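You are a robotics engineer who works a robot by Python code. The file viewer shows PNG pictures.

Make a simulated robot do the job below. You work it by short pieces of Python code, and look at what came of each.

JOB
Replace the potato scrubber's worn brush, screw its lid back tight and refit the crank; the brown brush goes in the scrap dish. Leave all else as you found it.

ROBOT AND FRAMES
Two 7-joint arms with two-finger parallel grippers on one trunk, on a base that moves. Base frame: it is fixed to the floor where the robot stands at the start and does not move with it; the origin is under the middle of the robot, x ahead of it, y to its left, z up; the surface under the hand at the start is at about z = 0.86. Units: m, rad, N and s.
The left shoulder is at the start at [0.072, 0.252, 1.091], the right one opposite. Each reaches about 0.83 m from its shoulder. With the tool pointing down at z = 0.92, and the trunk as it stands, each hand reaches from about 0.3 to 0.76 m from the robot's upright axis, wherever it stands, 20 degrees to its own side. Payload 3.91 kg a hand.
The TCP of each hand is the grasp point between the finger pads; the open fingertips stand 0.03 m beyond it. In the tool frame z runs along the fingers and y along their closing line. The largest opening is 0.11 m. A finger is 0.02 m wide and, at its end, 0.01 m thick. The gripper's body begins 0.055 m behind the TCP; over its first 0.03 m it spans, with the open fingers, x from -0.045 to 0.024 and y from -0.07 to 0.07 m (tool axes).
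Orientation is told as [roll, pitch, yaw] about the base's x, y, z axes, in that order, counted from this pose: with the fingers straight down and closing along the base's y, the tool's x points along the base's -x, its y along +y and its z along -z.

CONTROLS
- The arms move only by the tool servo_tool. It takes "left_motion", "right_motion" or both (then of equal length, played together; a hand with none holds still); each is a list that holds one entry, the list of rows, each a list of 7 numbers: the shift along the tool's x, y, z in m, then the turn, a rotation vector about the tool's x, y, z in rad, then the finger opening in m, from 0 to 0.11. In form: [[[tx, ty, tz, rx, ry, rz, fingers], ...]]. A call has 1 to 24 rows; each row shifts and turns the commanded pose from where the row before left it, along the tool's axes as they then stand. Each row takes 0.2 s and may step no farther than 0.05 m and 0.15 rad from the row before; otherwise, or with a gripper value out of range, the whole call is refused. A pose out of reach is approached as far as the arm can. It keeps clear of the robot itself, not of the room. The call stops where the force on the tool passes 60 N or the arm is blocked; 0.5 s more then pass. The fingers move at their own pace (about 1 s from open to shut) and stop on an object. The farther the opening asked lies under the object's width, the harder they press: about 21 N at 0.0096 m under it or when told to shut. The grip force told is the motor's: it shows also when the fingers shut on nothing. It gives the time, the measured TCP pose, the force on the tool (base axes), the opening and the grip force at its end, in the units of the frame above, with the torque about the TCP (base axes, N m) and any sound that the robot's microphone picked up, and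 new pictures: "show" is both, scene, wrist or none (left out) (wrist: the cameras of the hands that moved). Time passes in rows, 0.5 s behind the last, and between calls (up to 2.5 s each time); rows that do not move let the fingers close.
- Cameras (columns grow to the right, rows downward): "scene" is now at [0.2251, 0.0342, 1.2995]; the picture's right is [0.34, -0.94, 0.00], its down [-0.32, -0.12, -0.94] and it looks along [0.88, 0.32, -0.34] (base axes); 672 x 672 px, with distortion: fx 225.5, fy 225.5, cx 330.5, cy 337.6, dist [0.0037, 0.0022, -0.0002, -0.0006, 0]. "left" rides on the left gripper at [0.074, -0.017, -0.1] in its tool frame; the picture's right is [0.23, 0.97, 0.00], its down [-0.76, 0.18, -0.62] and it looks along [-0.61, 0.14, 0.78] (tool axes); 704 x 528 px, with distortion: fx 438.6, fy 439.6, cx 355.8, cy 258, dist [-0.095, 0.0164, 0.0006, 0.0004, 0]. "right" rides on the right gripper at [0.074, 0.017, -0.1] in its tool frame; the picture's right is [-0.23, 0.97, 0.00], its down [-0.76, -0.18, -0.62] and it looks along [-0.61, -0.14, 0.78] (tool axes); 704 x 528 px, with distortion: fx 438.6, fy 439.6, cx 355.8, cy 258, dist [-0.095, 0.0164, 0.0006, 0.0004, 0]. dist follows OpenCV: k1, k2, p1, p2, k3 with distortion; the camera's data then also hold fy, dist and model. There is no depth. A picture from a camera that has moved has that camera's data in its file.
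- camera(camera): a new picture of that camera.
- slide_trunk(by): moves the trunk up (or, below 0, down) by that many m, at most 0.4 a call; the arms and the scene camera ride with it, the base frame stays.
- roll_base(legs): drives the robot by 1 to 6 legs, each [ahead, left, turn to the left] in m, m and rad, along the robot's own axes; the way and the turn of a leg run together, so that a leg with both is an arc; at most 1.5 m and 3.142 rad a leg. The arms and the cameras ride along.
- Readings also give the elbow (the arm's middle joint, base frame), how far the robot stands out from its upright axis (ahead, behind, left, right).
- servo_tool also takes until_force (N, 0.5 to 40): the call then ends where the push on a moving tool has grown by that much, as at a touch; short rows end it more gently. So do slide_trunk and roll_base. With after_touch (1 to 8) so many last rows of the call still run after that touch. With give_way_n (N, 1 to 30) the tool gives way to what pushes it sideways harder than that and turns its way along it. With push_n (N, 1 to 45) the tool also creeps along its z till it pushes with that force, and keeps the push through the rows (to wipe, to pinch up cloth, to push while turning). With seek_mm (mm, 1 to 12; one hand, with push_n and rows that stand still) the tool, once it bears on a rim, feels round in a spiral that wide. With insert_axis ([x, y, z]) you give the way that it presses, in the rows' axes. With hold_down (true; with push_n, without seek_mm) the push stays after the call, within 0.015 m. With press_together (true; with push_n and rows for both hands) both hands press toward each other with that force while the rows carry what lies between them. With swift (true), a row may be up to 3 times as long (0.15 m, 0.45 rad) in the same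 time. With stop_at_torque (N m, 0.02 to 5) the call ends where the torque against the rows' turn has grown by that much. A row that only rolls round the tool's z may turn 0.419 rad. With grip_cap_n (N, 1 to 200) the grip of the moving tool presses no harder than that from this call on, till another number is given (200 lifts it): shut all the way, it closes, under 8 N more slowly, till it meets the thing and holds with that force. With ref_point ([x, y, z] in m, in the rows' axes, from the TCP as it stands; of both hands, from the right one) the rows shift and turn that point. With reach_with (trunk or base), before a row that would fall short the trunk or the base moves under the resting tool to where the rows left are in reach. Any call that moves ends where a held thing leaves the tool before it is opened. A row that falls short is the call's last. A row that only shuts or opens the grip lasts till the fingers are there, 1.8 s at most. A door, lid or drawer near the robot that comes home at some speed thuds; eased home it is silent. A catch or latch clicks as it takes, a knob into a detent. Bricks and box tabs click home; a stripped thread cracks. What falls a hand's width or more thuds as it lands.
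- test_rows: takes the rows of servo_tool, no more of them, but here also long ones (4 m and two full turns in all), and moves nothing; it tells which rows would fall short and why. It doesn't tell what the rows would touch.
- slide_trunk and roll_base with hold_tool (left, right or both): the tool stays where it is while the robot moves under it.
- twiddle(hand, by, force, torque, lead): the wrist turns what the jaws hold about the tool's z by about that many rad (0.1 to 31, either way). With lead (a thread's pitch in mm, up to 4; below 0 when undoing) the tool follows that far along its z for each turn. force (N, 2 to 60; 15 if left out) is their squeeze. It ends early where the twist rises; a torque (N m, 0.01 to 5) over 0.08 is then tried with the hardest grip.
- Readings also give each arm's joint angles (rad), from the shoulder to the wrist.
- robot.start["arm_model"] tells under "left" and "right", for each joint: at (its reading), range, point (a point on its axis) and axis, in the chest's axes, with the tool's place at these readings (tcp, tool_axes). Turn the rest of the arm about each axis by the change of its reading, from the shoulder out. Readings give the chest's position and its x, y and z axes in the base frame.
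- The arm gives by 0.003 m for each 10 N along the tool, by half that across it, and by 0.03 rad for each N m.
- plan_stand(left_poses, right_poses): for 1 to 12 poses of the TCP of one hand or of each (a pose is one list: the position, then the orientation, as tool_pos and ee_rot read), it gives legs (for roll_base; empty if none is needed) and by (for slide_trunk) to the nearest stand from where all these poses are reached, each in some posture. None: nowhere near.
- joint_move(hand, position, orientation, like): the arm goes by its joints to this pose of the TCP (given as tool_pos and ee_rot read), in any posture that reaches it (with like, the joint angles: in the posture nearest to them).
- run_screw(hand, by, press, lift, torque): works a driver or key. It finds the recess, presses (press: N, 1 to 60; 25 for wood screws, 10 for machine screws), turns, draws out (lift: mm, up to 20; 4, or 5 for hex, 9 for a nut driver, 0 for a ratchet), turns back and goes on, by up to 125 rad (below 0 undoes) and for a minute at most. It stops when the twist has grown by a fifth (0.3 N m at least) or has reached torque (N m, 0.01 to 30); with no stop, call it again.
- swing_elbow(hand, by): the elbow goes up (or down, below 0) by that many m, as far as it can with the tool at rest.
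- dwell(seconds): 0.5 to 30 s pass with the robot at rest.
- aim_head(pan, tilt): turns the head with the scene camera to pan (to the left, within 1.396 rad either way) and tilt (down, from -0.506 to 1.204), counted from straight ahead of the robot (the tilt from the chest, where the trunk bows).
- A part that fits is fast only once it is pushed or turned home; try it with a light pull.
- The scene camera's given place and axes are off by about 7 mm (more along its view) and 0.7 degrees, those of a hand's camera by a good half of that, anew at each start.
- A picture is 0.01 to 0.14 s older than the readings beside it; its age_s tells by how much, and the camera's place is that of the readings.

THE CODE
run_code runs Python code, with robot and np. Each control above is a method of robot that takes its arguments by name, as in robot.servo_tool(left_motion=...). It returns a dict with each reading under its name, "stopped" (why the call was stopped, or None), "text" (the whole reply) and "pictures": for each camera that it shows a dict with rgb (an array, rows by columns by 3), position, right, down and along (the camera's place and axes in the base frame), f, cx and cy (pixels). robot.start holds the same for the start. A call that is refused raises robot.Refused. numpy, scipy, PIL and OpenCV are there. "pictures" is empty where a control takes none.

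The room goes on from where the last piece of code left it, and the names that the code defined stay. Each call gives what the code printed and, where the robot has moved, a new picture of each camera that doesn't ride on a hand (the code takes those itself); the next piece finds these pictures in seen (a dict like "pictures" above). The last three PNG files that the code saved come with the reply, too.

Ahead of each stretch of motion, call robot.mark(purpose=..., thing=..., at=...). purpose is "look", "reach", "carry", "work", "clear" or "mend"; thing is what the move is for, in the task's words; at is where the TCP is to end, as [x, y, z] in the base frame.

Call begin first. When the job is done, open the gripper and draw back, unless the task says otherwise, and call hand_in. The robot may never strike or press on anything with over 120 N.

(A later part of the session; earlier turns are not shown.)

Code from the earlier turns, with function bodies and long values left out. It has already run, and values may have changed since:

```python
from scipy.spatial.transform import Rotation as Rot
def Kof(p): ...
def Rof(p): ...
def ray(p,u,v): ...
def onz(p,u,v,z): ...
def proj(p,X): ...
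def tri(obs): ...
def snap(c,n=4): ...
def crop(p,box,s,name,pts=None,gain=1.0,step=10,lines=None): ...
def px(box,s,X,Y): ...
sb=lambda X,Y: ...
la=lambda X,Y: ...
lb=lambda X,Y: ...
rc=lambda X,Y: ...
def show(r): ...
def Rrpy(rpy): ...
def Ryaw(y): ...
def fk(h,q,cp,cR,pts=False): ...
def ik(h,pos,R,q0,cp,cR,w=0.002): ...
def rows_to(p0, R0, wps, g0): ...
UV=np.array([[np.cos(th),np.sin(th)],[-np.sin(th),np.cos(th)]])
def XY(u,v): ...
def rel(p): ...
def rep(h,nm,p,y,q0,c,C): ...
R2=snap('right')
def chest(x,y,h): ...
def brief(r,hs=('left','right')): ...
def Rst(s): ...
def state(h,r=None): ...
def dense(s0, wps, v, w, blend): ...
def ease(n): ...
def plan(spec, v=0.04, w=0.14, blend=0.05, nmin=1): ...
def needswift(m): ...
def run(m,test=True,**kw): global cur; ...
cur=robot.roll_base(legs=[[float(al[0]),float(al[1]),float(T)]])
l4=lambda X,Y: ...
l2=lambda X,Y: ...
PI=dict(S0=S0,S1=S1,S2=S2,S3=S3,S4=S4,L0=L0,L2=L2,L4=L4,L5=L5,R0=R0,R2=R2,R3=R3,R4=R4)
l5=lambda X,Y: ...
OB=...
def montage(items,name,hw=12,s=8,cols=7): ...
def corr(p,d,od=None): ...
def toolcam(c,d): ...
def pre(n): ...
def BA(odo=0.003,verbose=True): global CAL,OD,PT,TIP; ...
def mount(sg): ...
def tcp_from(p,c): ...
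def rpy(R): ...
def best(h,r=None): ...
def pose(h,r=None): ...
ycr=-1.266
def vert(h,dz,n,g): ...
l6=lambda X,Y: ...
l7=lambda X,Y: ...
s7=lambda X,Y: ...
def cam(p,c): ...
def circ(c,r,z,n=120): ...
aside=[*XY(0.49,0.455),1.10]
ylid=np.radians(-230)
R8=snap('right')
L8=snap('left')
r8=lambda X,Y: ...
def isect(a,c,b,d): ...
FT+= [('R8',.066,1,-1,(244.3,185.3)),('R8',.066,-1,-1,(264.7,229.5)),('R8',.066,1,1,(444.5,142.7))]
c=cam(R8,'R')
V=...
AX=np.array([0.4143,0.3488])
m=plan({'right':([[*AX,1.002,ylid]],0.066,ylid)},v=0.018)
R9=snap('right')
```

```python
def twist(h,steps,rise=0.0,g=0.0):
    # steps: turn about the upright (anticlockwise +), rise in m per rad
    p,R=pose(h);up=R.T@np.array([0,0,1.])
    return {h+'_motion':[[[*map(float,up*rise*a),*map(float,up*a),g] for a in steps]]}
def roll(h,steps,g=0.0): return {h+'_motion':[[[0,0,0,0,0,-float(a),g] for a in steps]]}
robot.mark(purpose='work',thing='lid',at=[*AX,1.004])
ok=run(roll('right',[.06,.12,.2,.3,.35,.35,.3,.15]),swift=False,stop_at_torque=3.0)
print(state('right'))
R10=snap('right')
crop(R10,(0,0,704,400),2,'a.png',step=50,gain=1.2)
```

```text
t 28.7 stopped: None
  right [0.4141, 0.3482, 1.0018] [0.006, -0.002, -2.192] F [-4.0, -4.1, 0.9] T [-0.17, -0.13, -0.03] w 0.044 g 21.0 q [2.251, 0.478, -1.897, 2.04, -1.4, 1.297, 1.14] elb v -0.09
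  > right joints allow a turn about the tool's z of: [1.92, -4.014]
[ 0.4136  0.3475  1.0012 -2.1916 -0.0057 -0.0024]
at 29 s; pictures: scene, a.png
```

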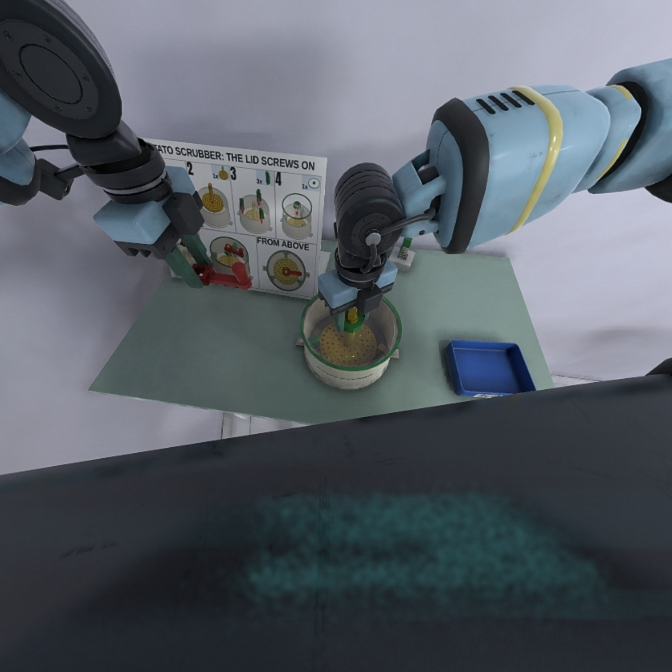

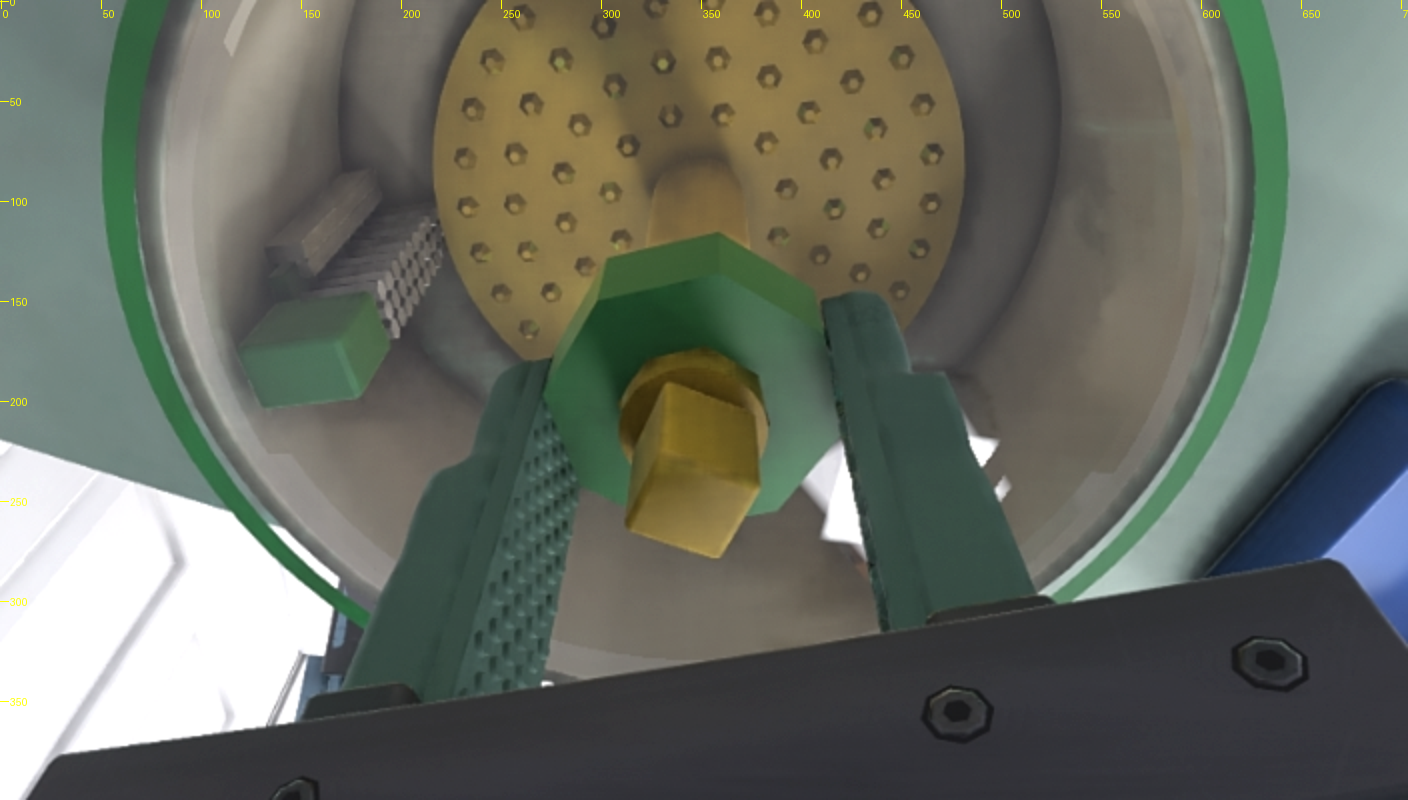

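```python
def screw(h,steps,rise,d=(0,0,0),shift=(0,0,0),g=0.0):
    p,R=pose(h);d=np.array(d,float);A=p+R@d;a=np.cumsum(steps);w=[]
    for i,t in enumerate(a):
        Rn=Rot.from_euler('z',t).as_matrix()@R
        w.append((A-Rn@d+[0,0,rise*t]+np.array(shift)*min(1,(i+1)/2),Rn,g))
    return {h+'_motion':[rows_to(p,R,w,0)]}
m=screw('right',[.15,.3]+[.36]*9+[.2,.08],0.0005,d=(0.0005,0,0),shift=(-.0003,-.0003,0.0003))
ok=run(m,stop_at_torque=2.0)
print(state('right'))
R11=snap('right');S11=snap('scene')
crop(R11,(0,0,704,400),2,'a.png',step=50,gain=1.2)
```

```text
t 31.7 stopped: None
  right [0.4141, 0.3491, 1.0039] [0.004, -0.001, 1.787] F [-3.3, -3.5, -2.2] T [-0.16, -0.19, -0.03] w 0.044 g 21.5 q [2.114, 0.511, -1.737, 2.035, -1.47, 1.429, -2.827] elb v -0.096
  > right joints allow a turn about the tool's z of: [6.283, -0.175]
[ 0.4138  0.3491  1.0035  1.7876 -0.0002  0.0044]
at 32 s; pictures: scene, a.png
```

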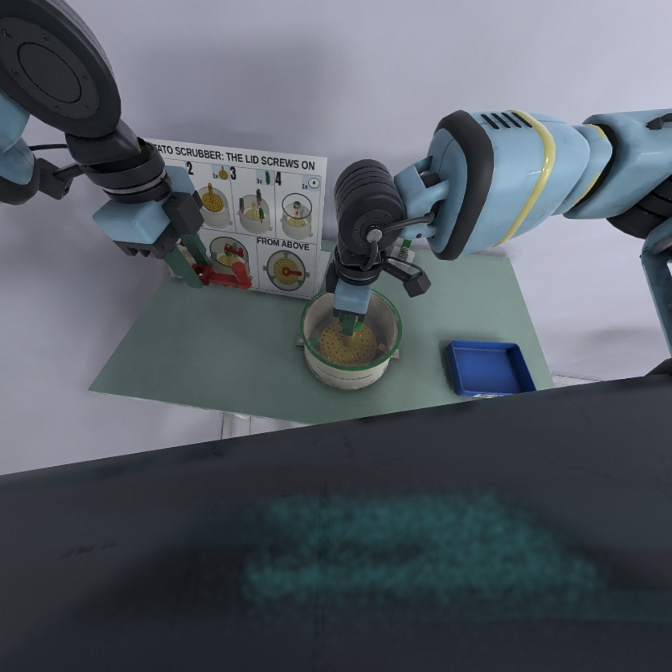

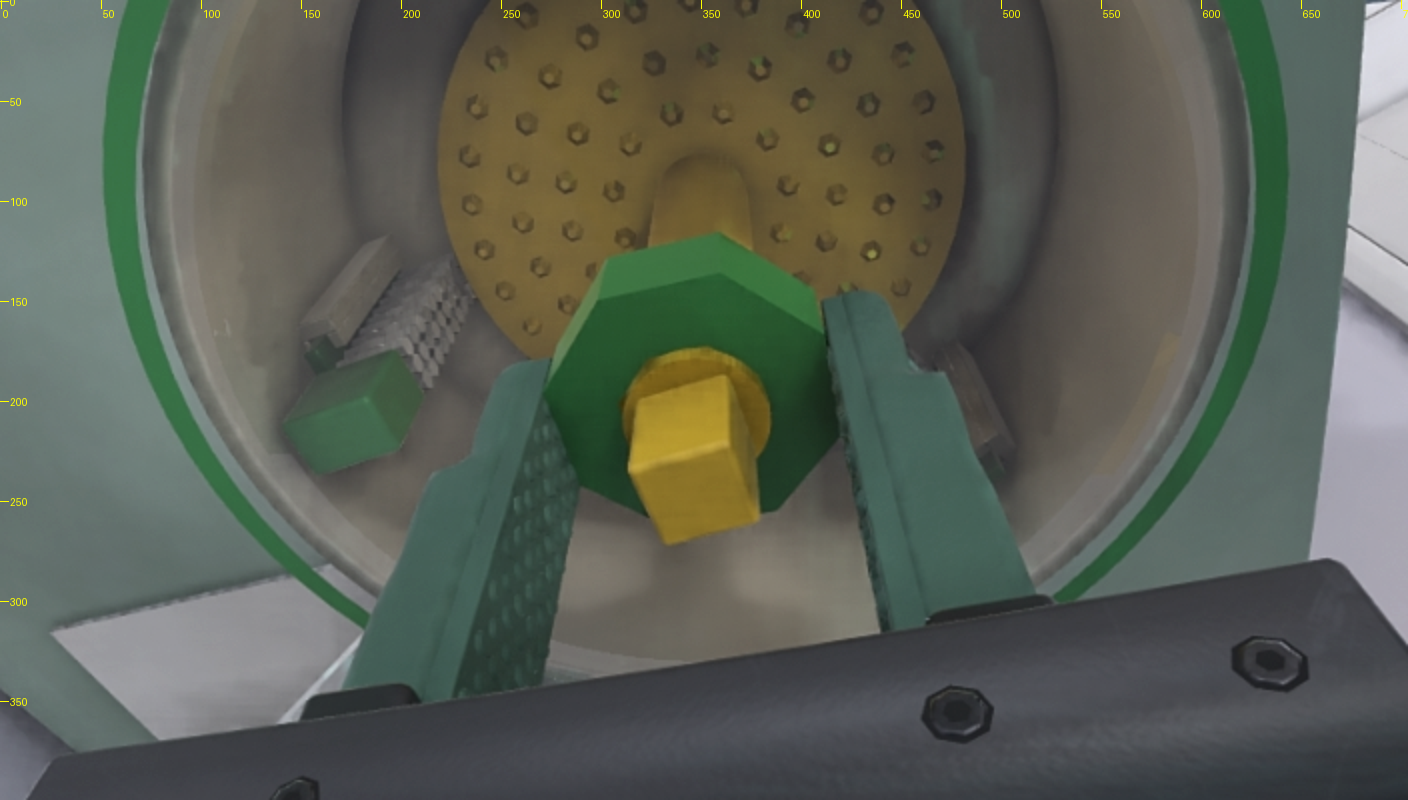

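```python
lid_off=state('right')
p,R=pose('right');sh=np.array([-.0004,-.0004,0])
zs=[.002,.004,.007,.011,.016,.026,.041,.056]
m={'right_motion':[rows_to(p,R,[(p+sh+[0,0,z],R,0.0) for z in zs],0)]}
robot.mark(purpose='carry',thing='lid',at=[*AX,1.06])
ok=run(m,until_force=7)
print(state('right'))
R12=snap('right');S12=snap('scene');L12=snap('left')
crop(R12,(0,0,704,400),2,'a.png',step=50,gain=1.2);crop(S12,(285,260,425,395),8,'b.png',gain=1.4)
```

```text
t 32.8 stopped: stopped in row 3 (right hand): the force on the tool changed by as much as was asked; the commanded pose now lies on the row's line, as far along as the tool got
  right [0.4141, 0.3491, 1.0039] [0.004, -0.001, 1.789] F [-0.8, 0.0, -0.8] T [0.14, -0.08, 0.01] w 0.044 g 20.8 q [2.112, 0.513, -1.735, 2.039, -1.471, 1.431, -2.826] elb v -0.096
  > right joints allow a turn about the tool's z of: [6.283, -0.175]
  > stopped in row 3 (right hand): the force on the tool changed by as much as was asked; the commanded pose now lies on the row's line, as far along as the tool got
[ 0.4136  0.3492  1.0036  1.789  -0.0005  0.0045]
at 33 s; pictures: scene, a.png, b.png
```

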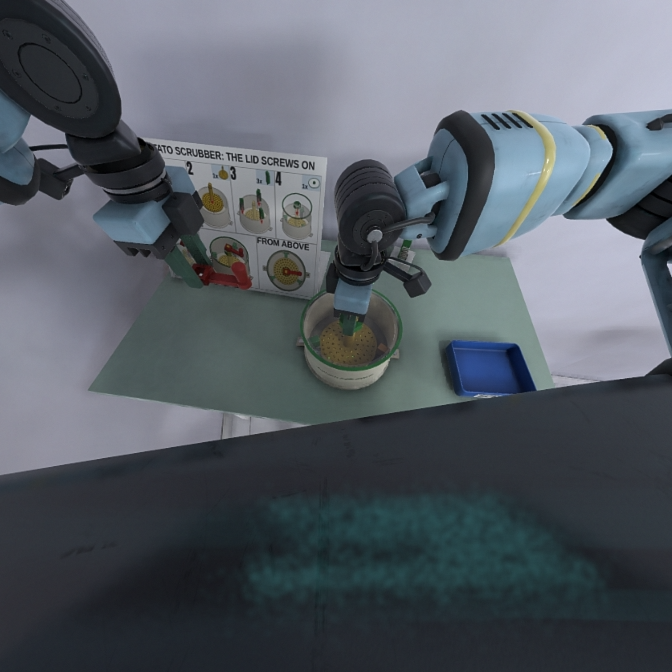

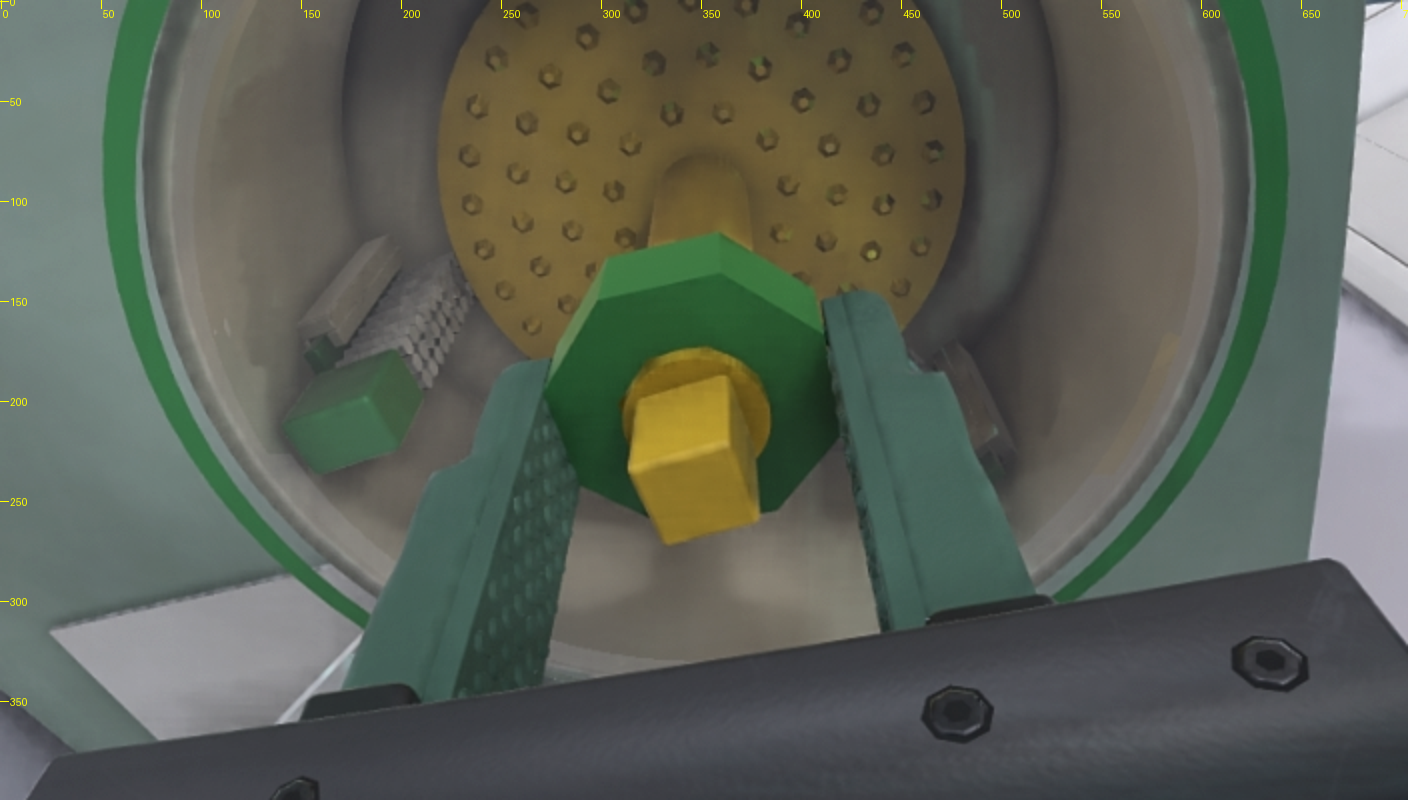

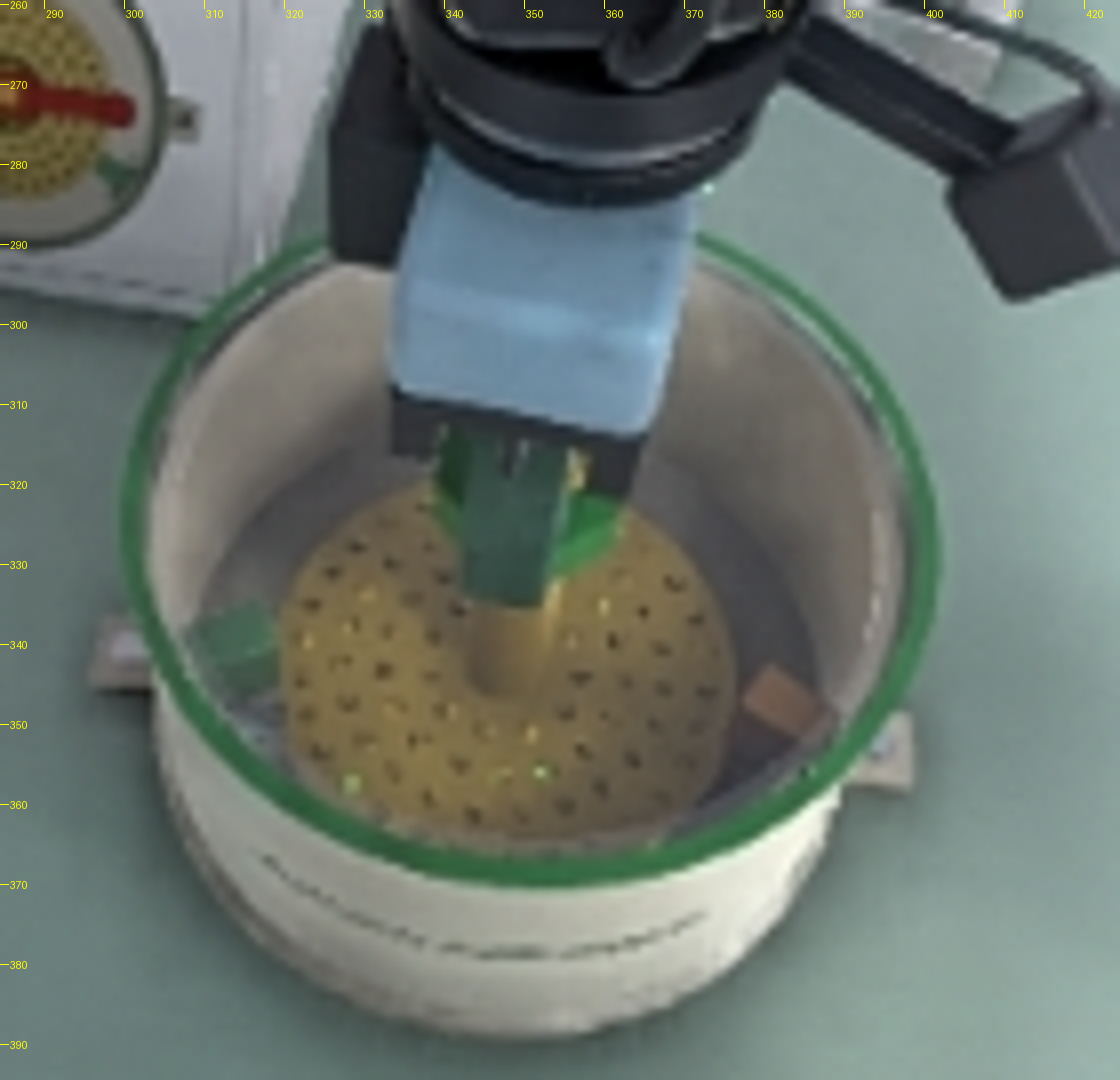

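```python
robot.mark(purpose='work',thing='lid',at=[*AX,1.005])
back=np.array([.2]+[.4]*9+[.127]);back*=5*np.pi/4/back.sum()
rows=[[0,0,0,0,0,0,0.06]]+roll('right',-back,0.06)['right_motion'][0]
ok=run({'right_motion':[rows]},swift=False)
s=state('right');print(s)
tgt=np.r_[0.4138,0.3485,1.004,lid_off[3]-5*np.pi/4]
m=plan({'right':([tgt],0.052,tgt[3])});m['right_motion'][0].append([0,0,0,0,0,0,0.0]);print(np.round(m['right_motion'][0],4))
ok=run(m);print(state('right'));lid_grip2=state('right');R13=snap('right')
m=screw('right',[.12,.25,.25,.13],0.00048,shift=(0,0,0.0013))
ok=run(m,stop_at_torque=2.0)
print(state('right'))
R14=snap('right')
crop(R14,(0,0,704,400),2,'a.png',step=50,gain=1.2)
```

```text
t 35.9 stopped: None
  right [0.4146, 0.349, 1.0044] [-0.011, -0.001, -2.148] F [1.1, 0.1, -0.7] T [0.0, -0.01, -0.01] w 0.0603 g 0.1 q [2.248, 0.487, -1.89, 2.039, -1.395, 1.29, 1.087] elb v -0.092
  > right joints allow a turn about the tool's z of: [2.269, -4.014]
[ 0.4144  0.3495  1.004  -2.1489  0.0059  0.0094]
[[-0.0011  0.      0.     -0.0111  0.0001 -0.0094  0.052 ]
 [ 0.      0.      0.      0.      0.      0.      0.    ]]
t 37.0 stopped: None
  right [0.4156, 0.348, 1.0031] [-0.003, 0.001, -2.135] F [-0.3, 1.0, -0.4] T [0.02, 0.02, -0.02] w 0.044 g 20.4 q [2.25, 0.483, -1.892, 2.042, -1.401, 1.295, 1.08] elb v -0.093
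  > right joints allow a turn about the tool's z of: [2.269, -4.014]
[ 0.4146  0.3487  1.0032 -2.1339  0.0025  0.0001]
t 38.2 stopped: None
  right [0.4153, 0.3481, 1.0034] [-0.002, 0.001, -1.387] F [-1.4, 1.0, -4.1] T [0.03, -0.01, -0.04] w 0.044 g 20.9 q [2.218, 0.494, -1.848, 2.042, -1.417, 1.333, 0.339] elb v -0.093
  > right joints allow a turn about the tool's z of: [3.142, -3.316]
[ 0.4141  0.3489  1.0036 -1.3872  0.002   0.0016]
at 38 s; pictures: scene, a.png
```

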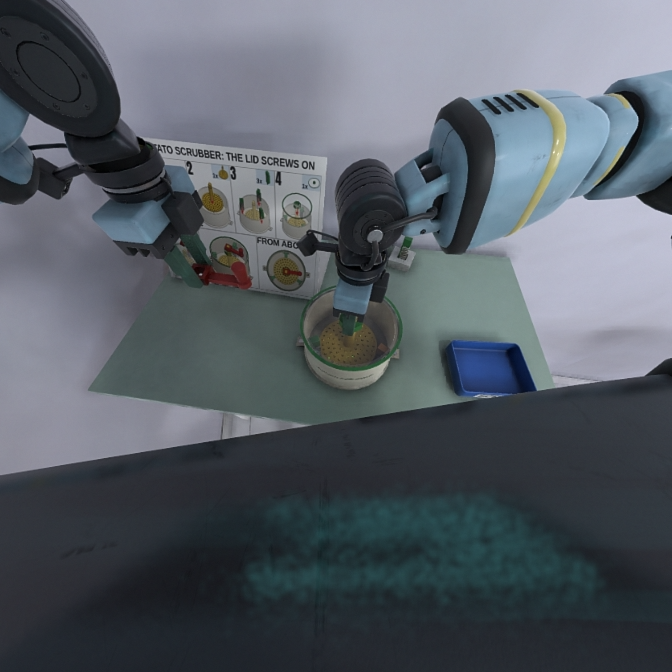

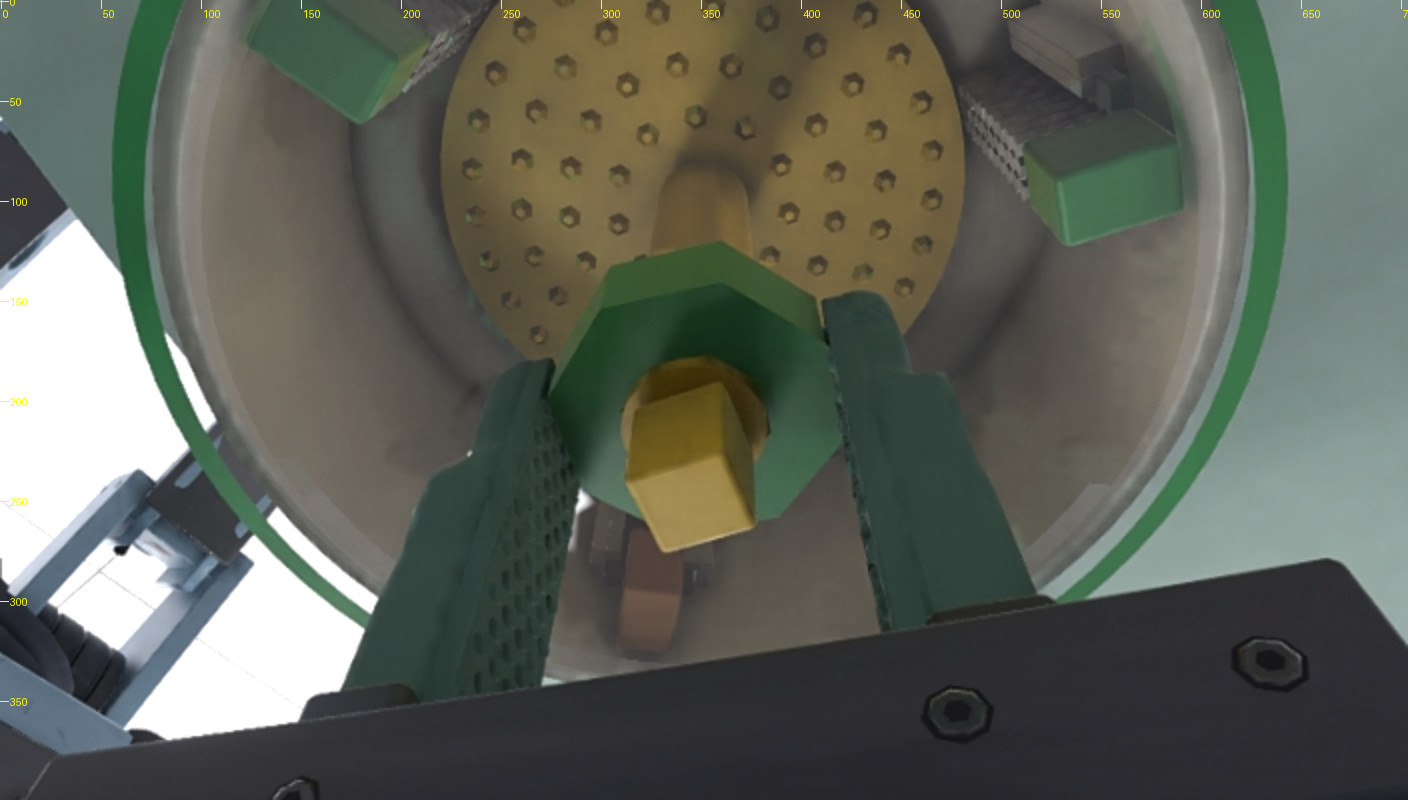

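```python
total=5.8+0.75
for i in range(2):
    m=screw('right',[.15,.3,.35,.35,.27,.13],0.00048,d=(-0.0007,0,0))
    ok=run(m,stop_at_torque=2.0);total+=1.55
    print(total,state('right'))
    globals()['R%d'%(15+i)]=snap('right')
    if not ok or cur['stopped'] or cur['right_contact_force'][2]>-2.6 or np.linalg.norm(cur['right_contact_force'])>12: break
crop(snap('right'),(0,0,704,400),2,'a.png',step=50,gain=1.2)
```

```text
t 39.7 stopped: None
  right [0.4133, 0.3481, 1.0046] [-0.001, 0.002, 0.164] F [-0.2, 0.2, -1.5] T [0.02, 0.05, 0.02] w 0.044 g 21.7 q [2.162, 0.508, -1.782, 2.042, -1.443, 1.393, -1.206] elb v -0.097
  > right joints allow a turn about the tool's z of: [4.712, -1.745]
8.1 [ 0.4139  0.3485  1.0053  0.1635 -0.0012  0.0022]
at 40 s; pictures: scene, a.png
```

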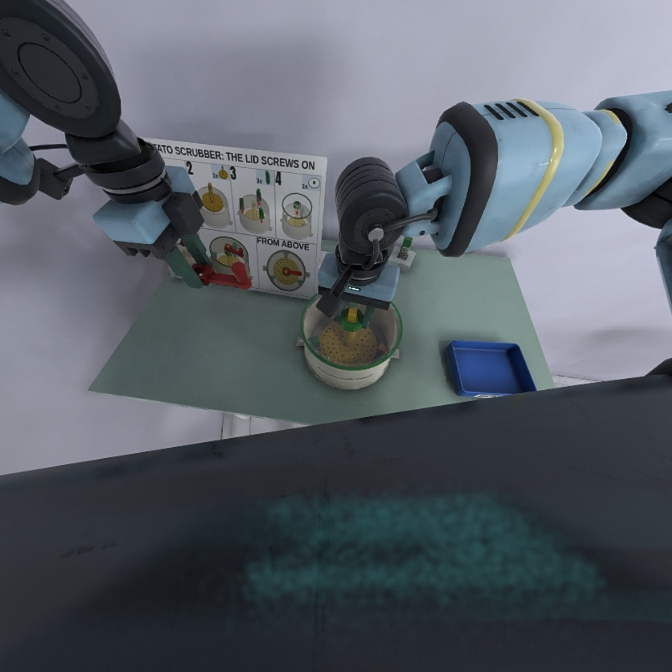

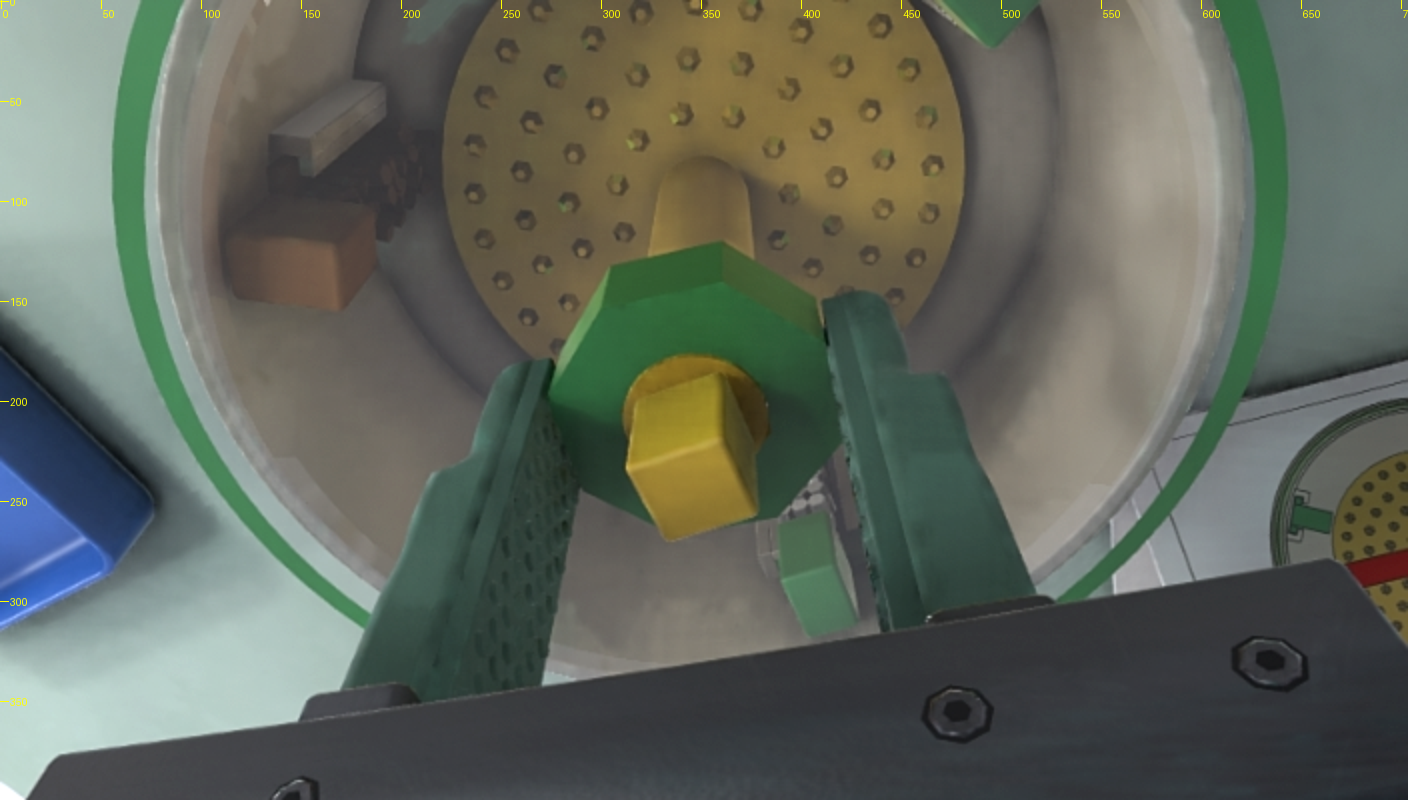

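```python
lid_free=state('right')
p,R=pose('right')
zs=[.003,.007,.012,.022,.04]
m={'right_motion':[rows_to(p,R,[(p+[0,0,z],R,0.0) for z in zs],0)]}
robot.mark(purpose='carry',thing='lid',at=[*AX,1.045])
ok=run(m,until_force=7)
print(state('right'));lid_above=state('right')
R17=snap('right');S17=snap('scene');L17=snap('left')
crop(R17,(0,0,704,400),2,'a.png',step=50,gain=1.2)
LP=XY(0.69,-0.105);print(LP)
c=cam(S17,'S');crop(S17,(285,220,565,410),5,'b.png',gain=1.2,lines=[proj(c,circ(LP,.1,.862))])
crop(L17,(250,230,430,370),6,'c.png',gain=1.2)
print('dish corners',[UV@onz(cam(R2,'R'),u,v,0.888)[:2] for u,v in [(458,117),(364,177),(310,110),(408,33)]])
print('far table corner',UV@onz(cam(R2,'R'),413,323,0.86)[:2],UV@PT['tcorner'][:2],'holder',UV@PT['holdNR'][:2],UV@PT['holdFR'][:2])
```

```text
t 41.8 stopped: None
  right [0.414, 0.3484, 1.0447] [-0.003, 0.002, 0.164] F [-0.5, -0.3, -2.9] T [0.03, 0.0, 0.0] w 0.044 g 21.3 q [2.218, 0.515, -1.719, 2.03, -1.36, 1.457, -1.222] elb v -0.099
  > right joints allow a turn about the tool's z of: [4.712, -1.745]
[ 0.4139  0.3483  1.0451  0.1638 -0.0022  0.0022]
[0.6893 0.1098]
dish corners [array([ 0.5386, -0.0237]), array([ 0.5524, -0.1704]), array([ 0.4353, -0.181 ]), array([ 0.417 , -0.0334])]
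far table corner [ 0.8813 -0.2533] [ 0.3235 -0.2519] holder [0.7718 0.058 ] [0.8326 0.0397]
at 42 s; pictures: scene, a.png, b.png, c.png
```

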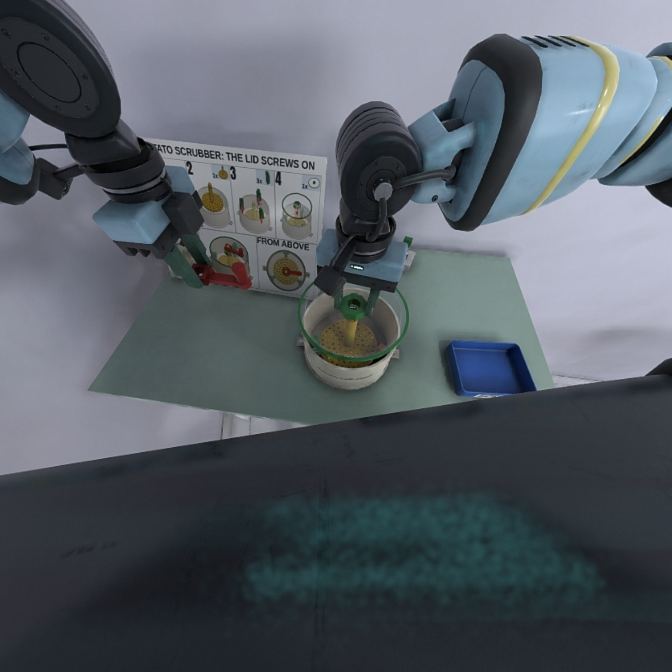

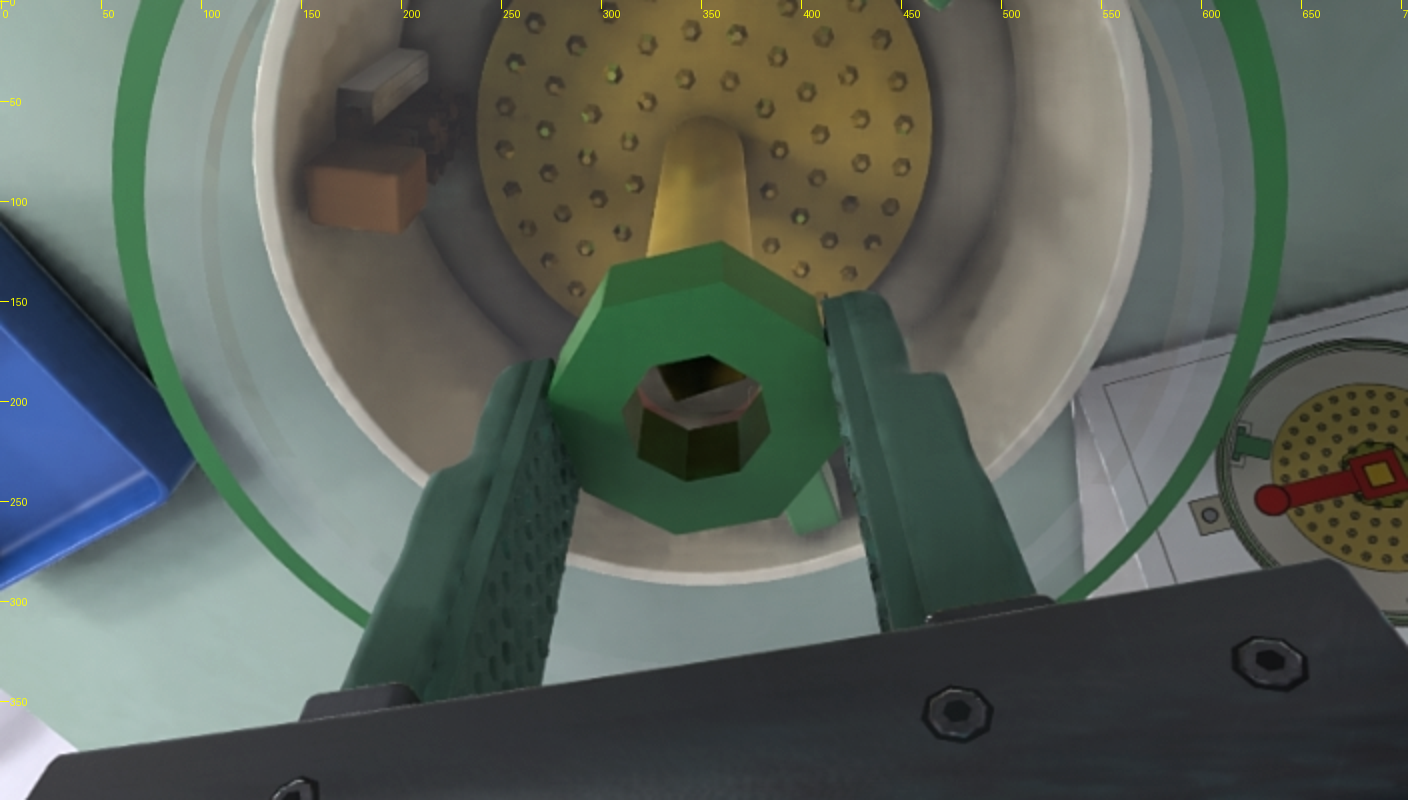

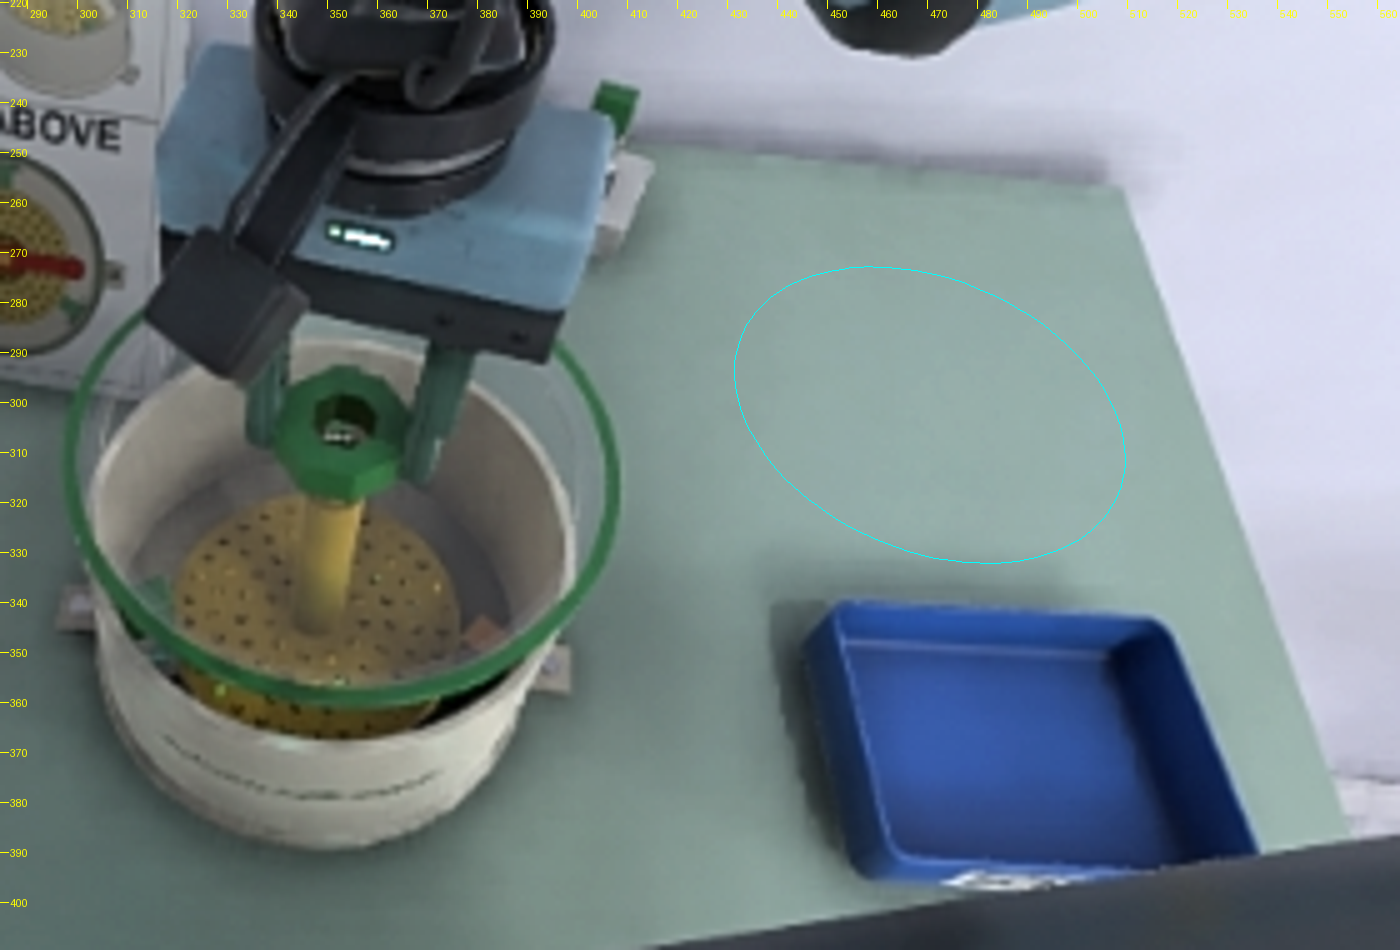

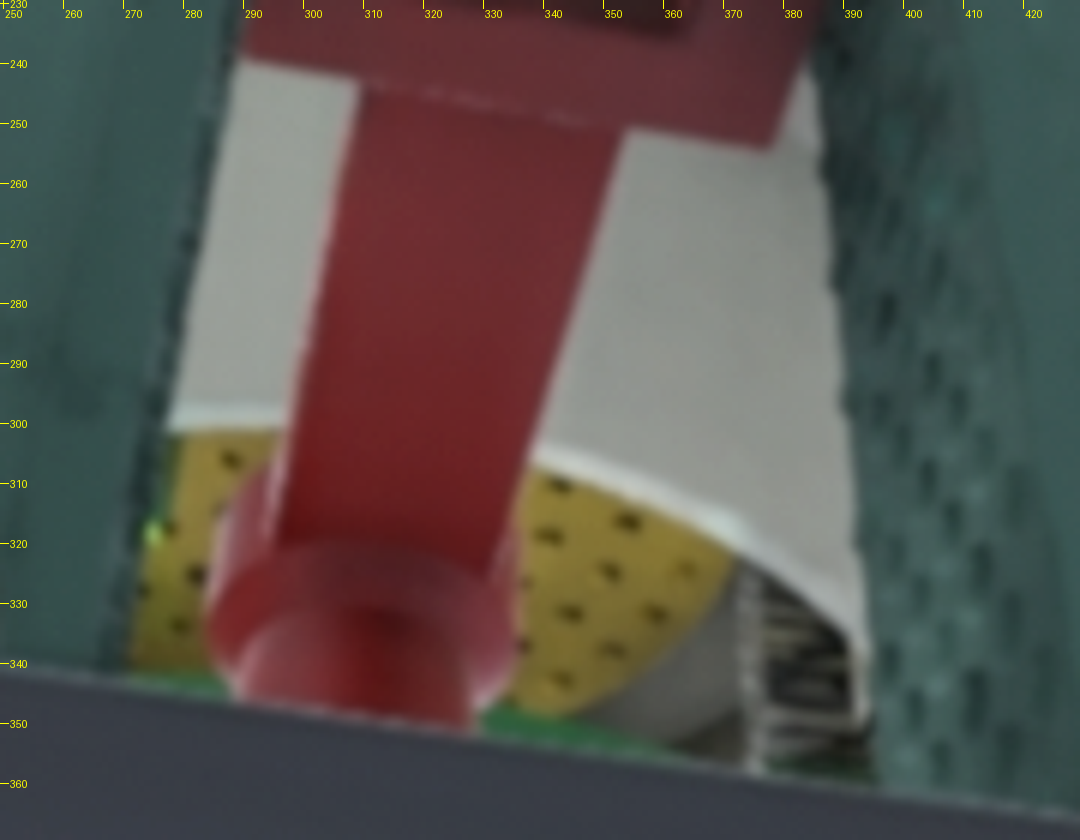

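```python
LP=XY(0.685,-0.09);yset=-1.0
robot.mark(purpose='carry',thing='lid',at=[*LP,0.905])
mid=AX*0.25+LP*0.75
m=plan({'right':([[*AX,1.08,0.16],[*mid,1.06,-0.7],[*LP,0.98,yset],[*LP,0.922,yset]],0.0,0.16)},blend=0.035,v=0.04)
ok=run(m)
if ok and not cur['stopped']:
    print(state('right'))
    ok=run(plan({'right':([[*LP,0.895,yset]],0.0,yset)},v=0.003),until_force=4)
    print(state('right'))
R18=snap('right')
crop(R18,(0,0,704,400),2,'a.png',step=50,gain=1.1)
```

```text
t 45.1 stopped: None
  right [0.6807, 0.1222, 0.9222] [-0.005, 0.001, -1.001] F [0.5, -0.5, -1.8] T [-0.01, -0.02, 0.0] w 0.044 g 21.4 q [2.037, 1.129, -1.918, 1.639, -1.545, 1.309, -1.044] elb v -0.279
  > right joints allow a turn about the tool's z of: [4.014, -1.92]
[ 0.6804  0.1221  0.9224 -1.002  -0.0011  0.0048]
t 47.6 stopped: stopped in row 10 (right hand): the force on the tool changed by as much as was asked; the commanded pose now lies on the row's line, as far along as the tool got
  right [0.68, 0.1241, 0.9034] [0.003, 0.001, -1.003] F [0.0, -0.1, -1.3] T [0.03, 0.01, 0.01] w 0.044 g 21.0 q [2.016, 1.114, -1.953, 1.63, -1.557, 1.251, -1.035] elb v -0.275
  > right joints allow a turn about the tool's z of: [4.014, -1.92]
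  > stopped in row 10 (right hand): the force on the tool changed by as much as was asked; the commanded pose now lies on the row's line, as far along as the tool got
[ 0.6796  0.1238  0.9032 -1.0023  0.002  -0.0019]
at 48 s; pictures: scene, a.png
```

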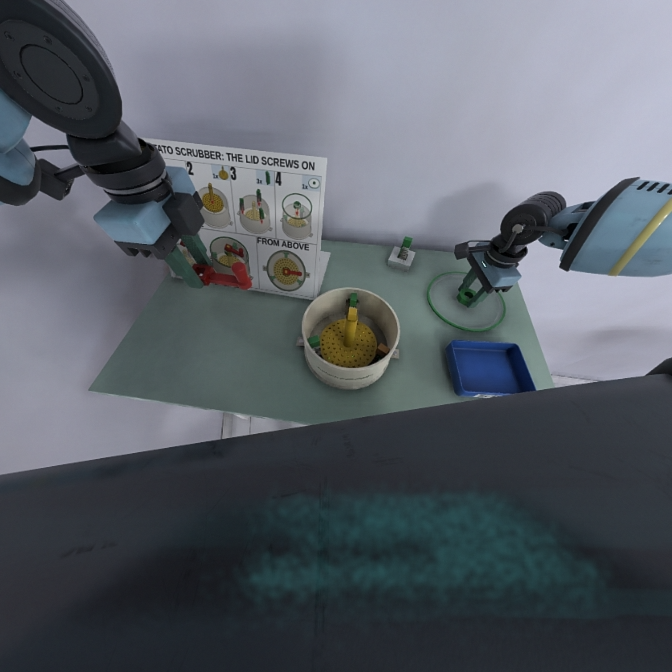

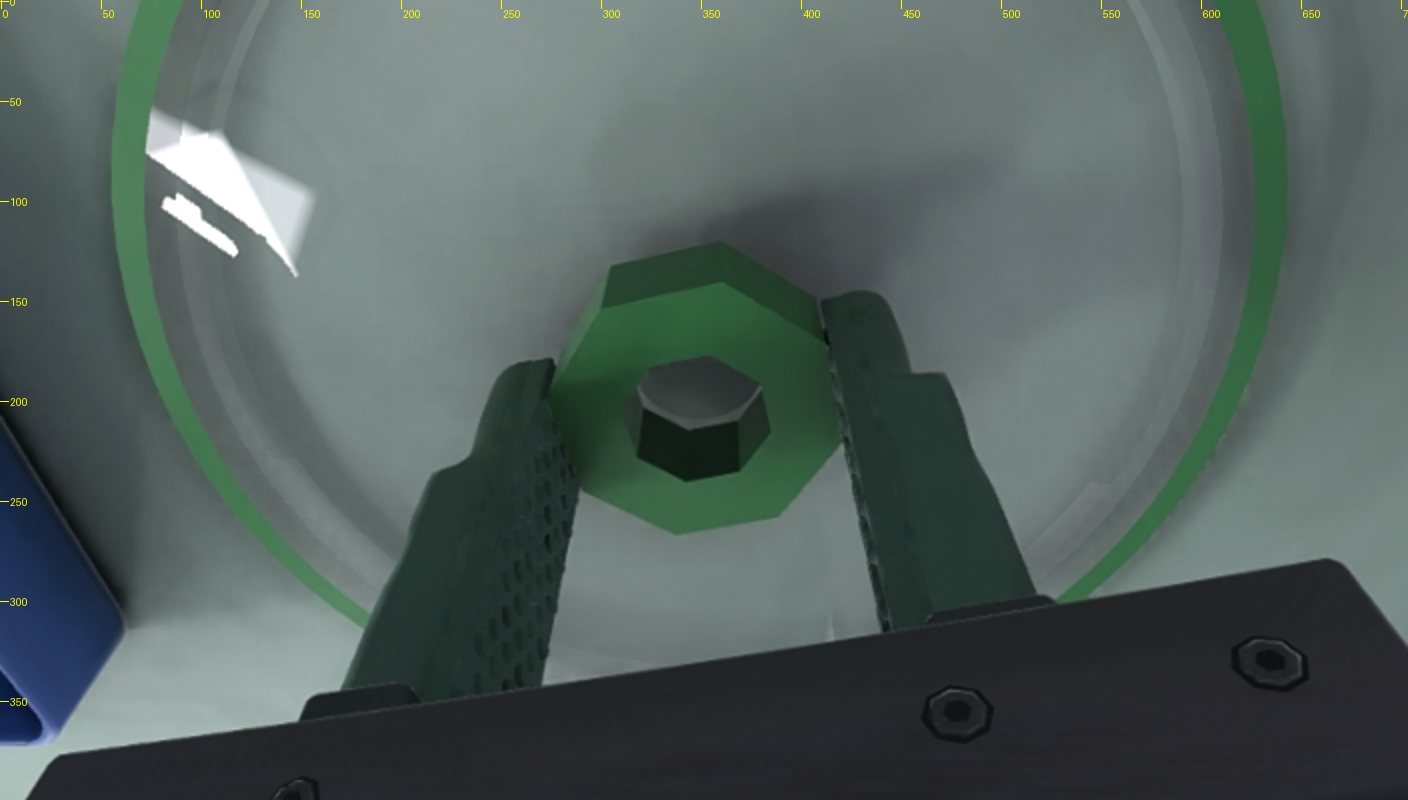

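```python
lid_set=state('right');S18=snap('scene')
crop(R17,(135,10,245,130),10,'a.png',gain=2.0);crop(R15,(100,30,230,170),9,'b.png',gain=2.0);crop(R14,(280,240,380,340),10,'c.png',gain=2.0)
```

```text
at 48 s; pictures: a.png, b.png, c.png
```

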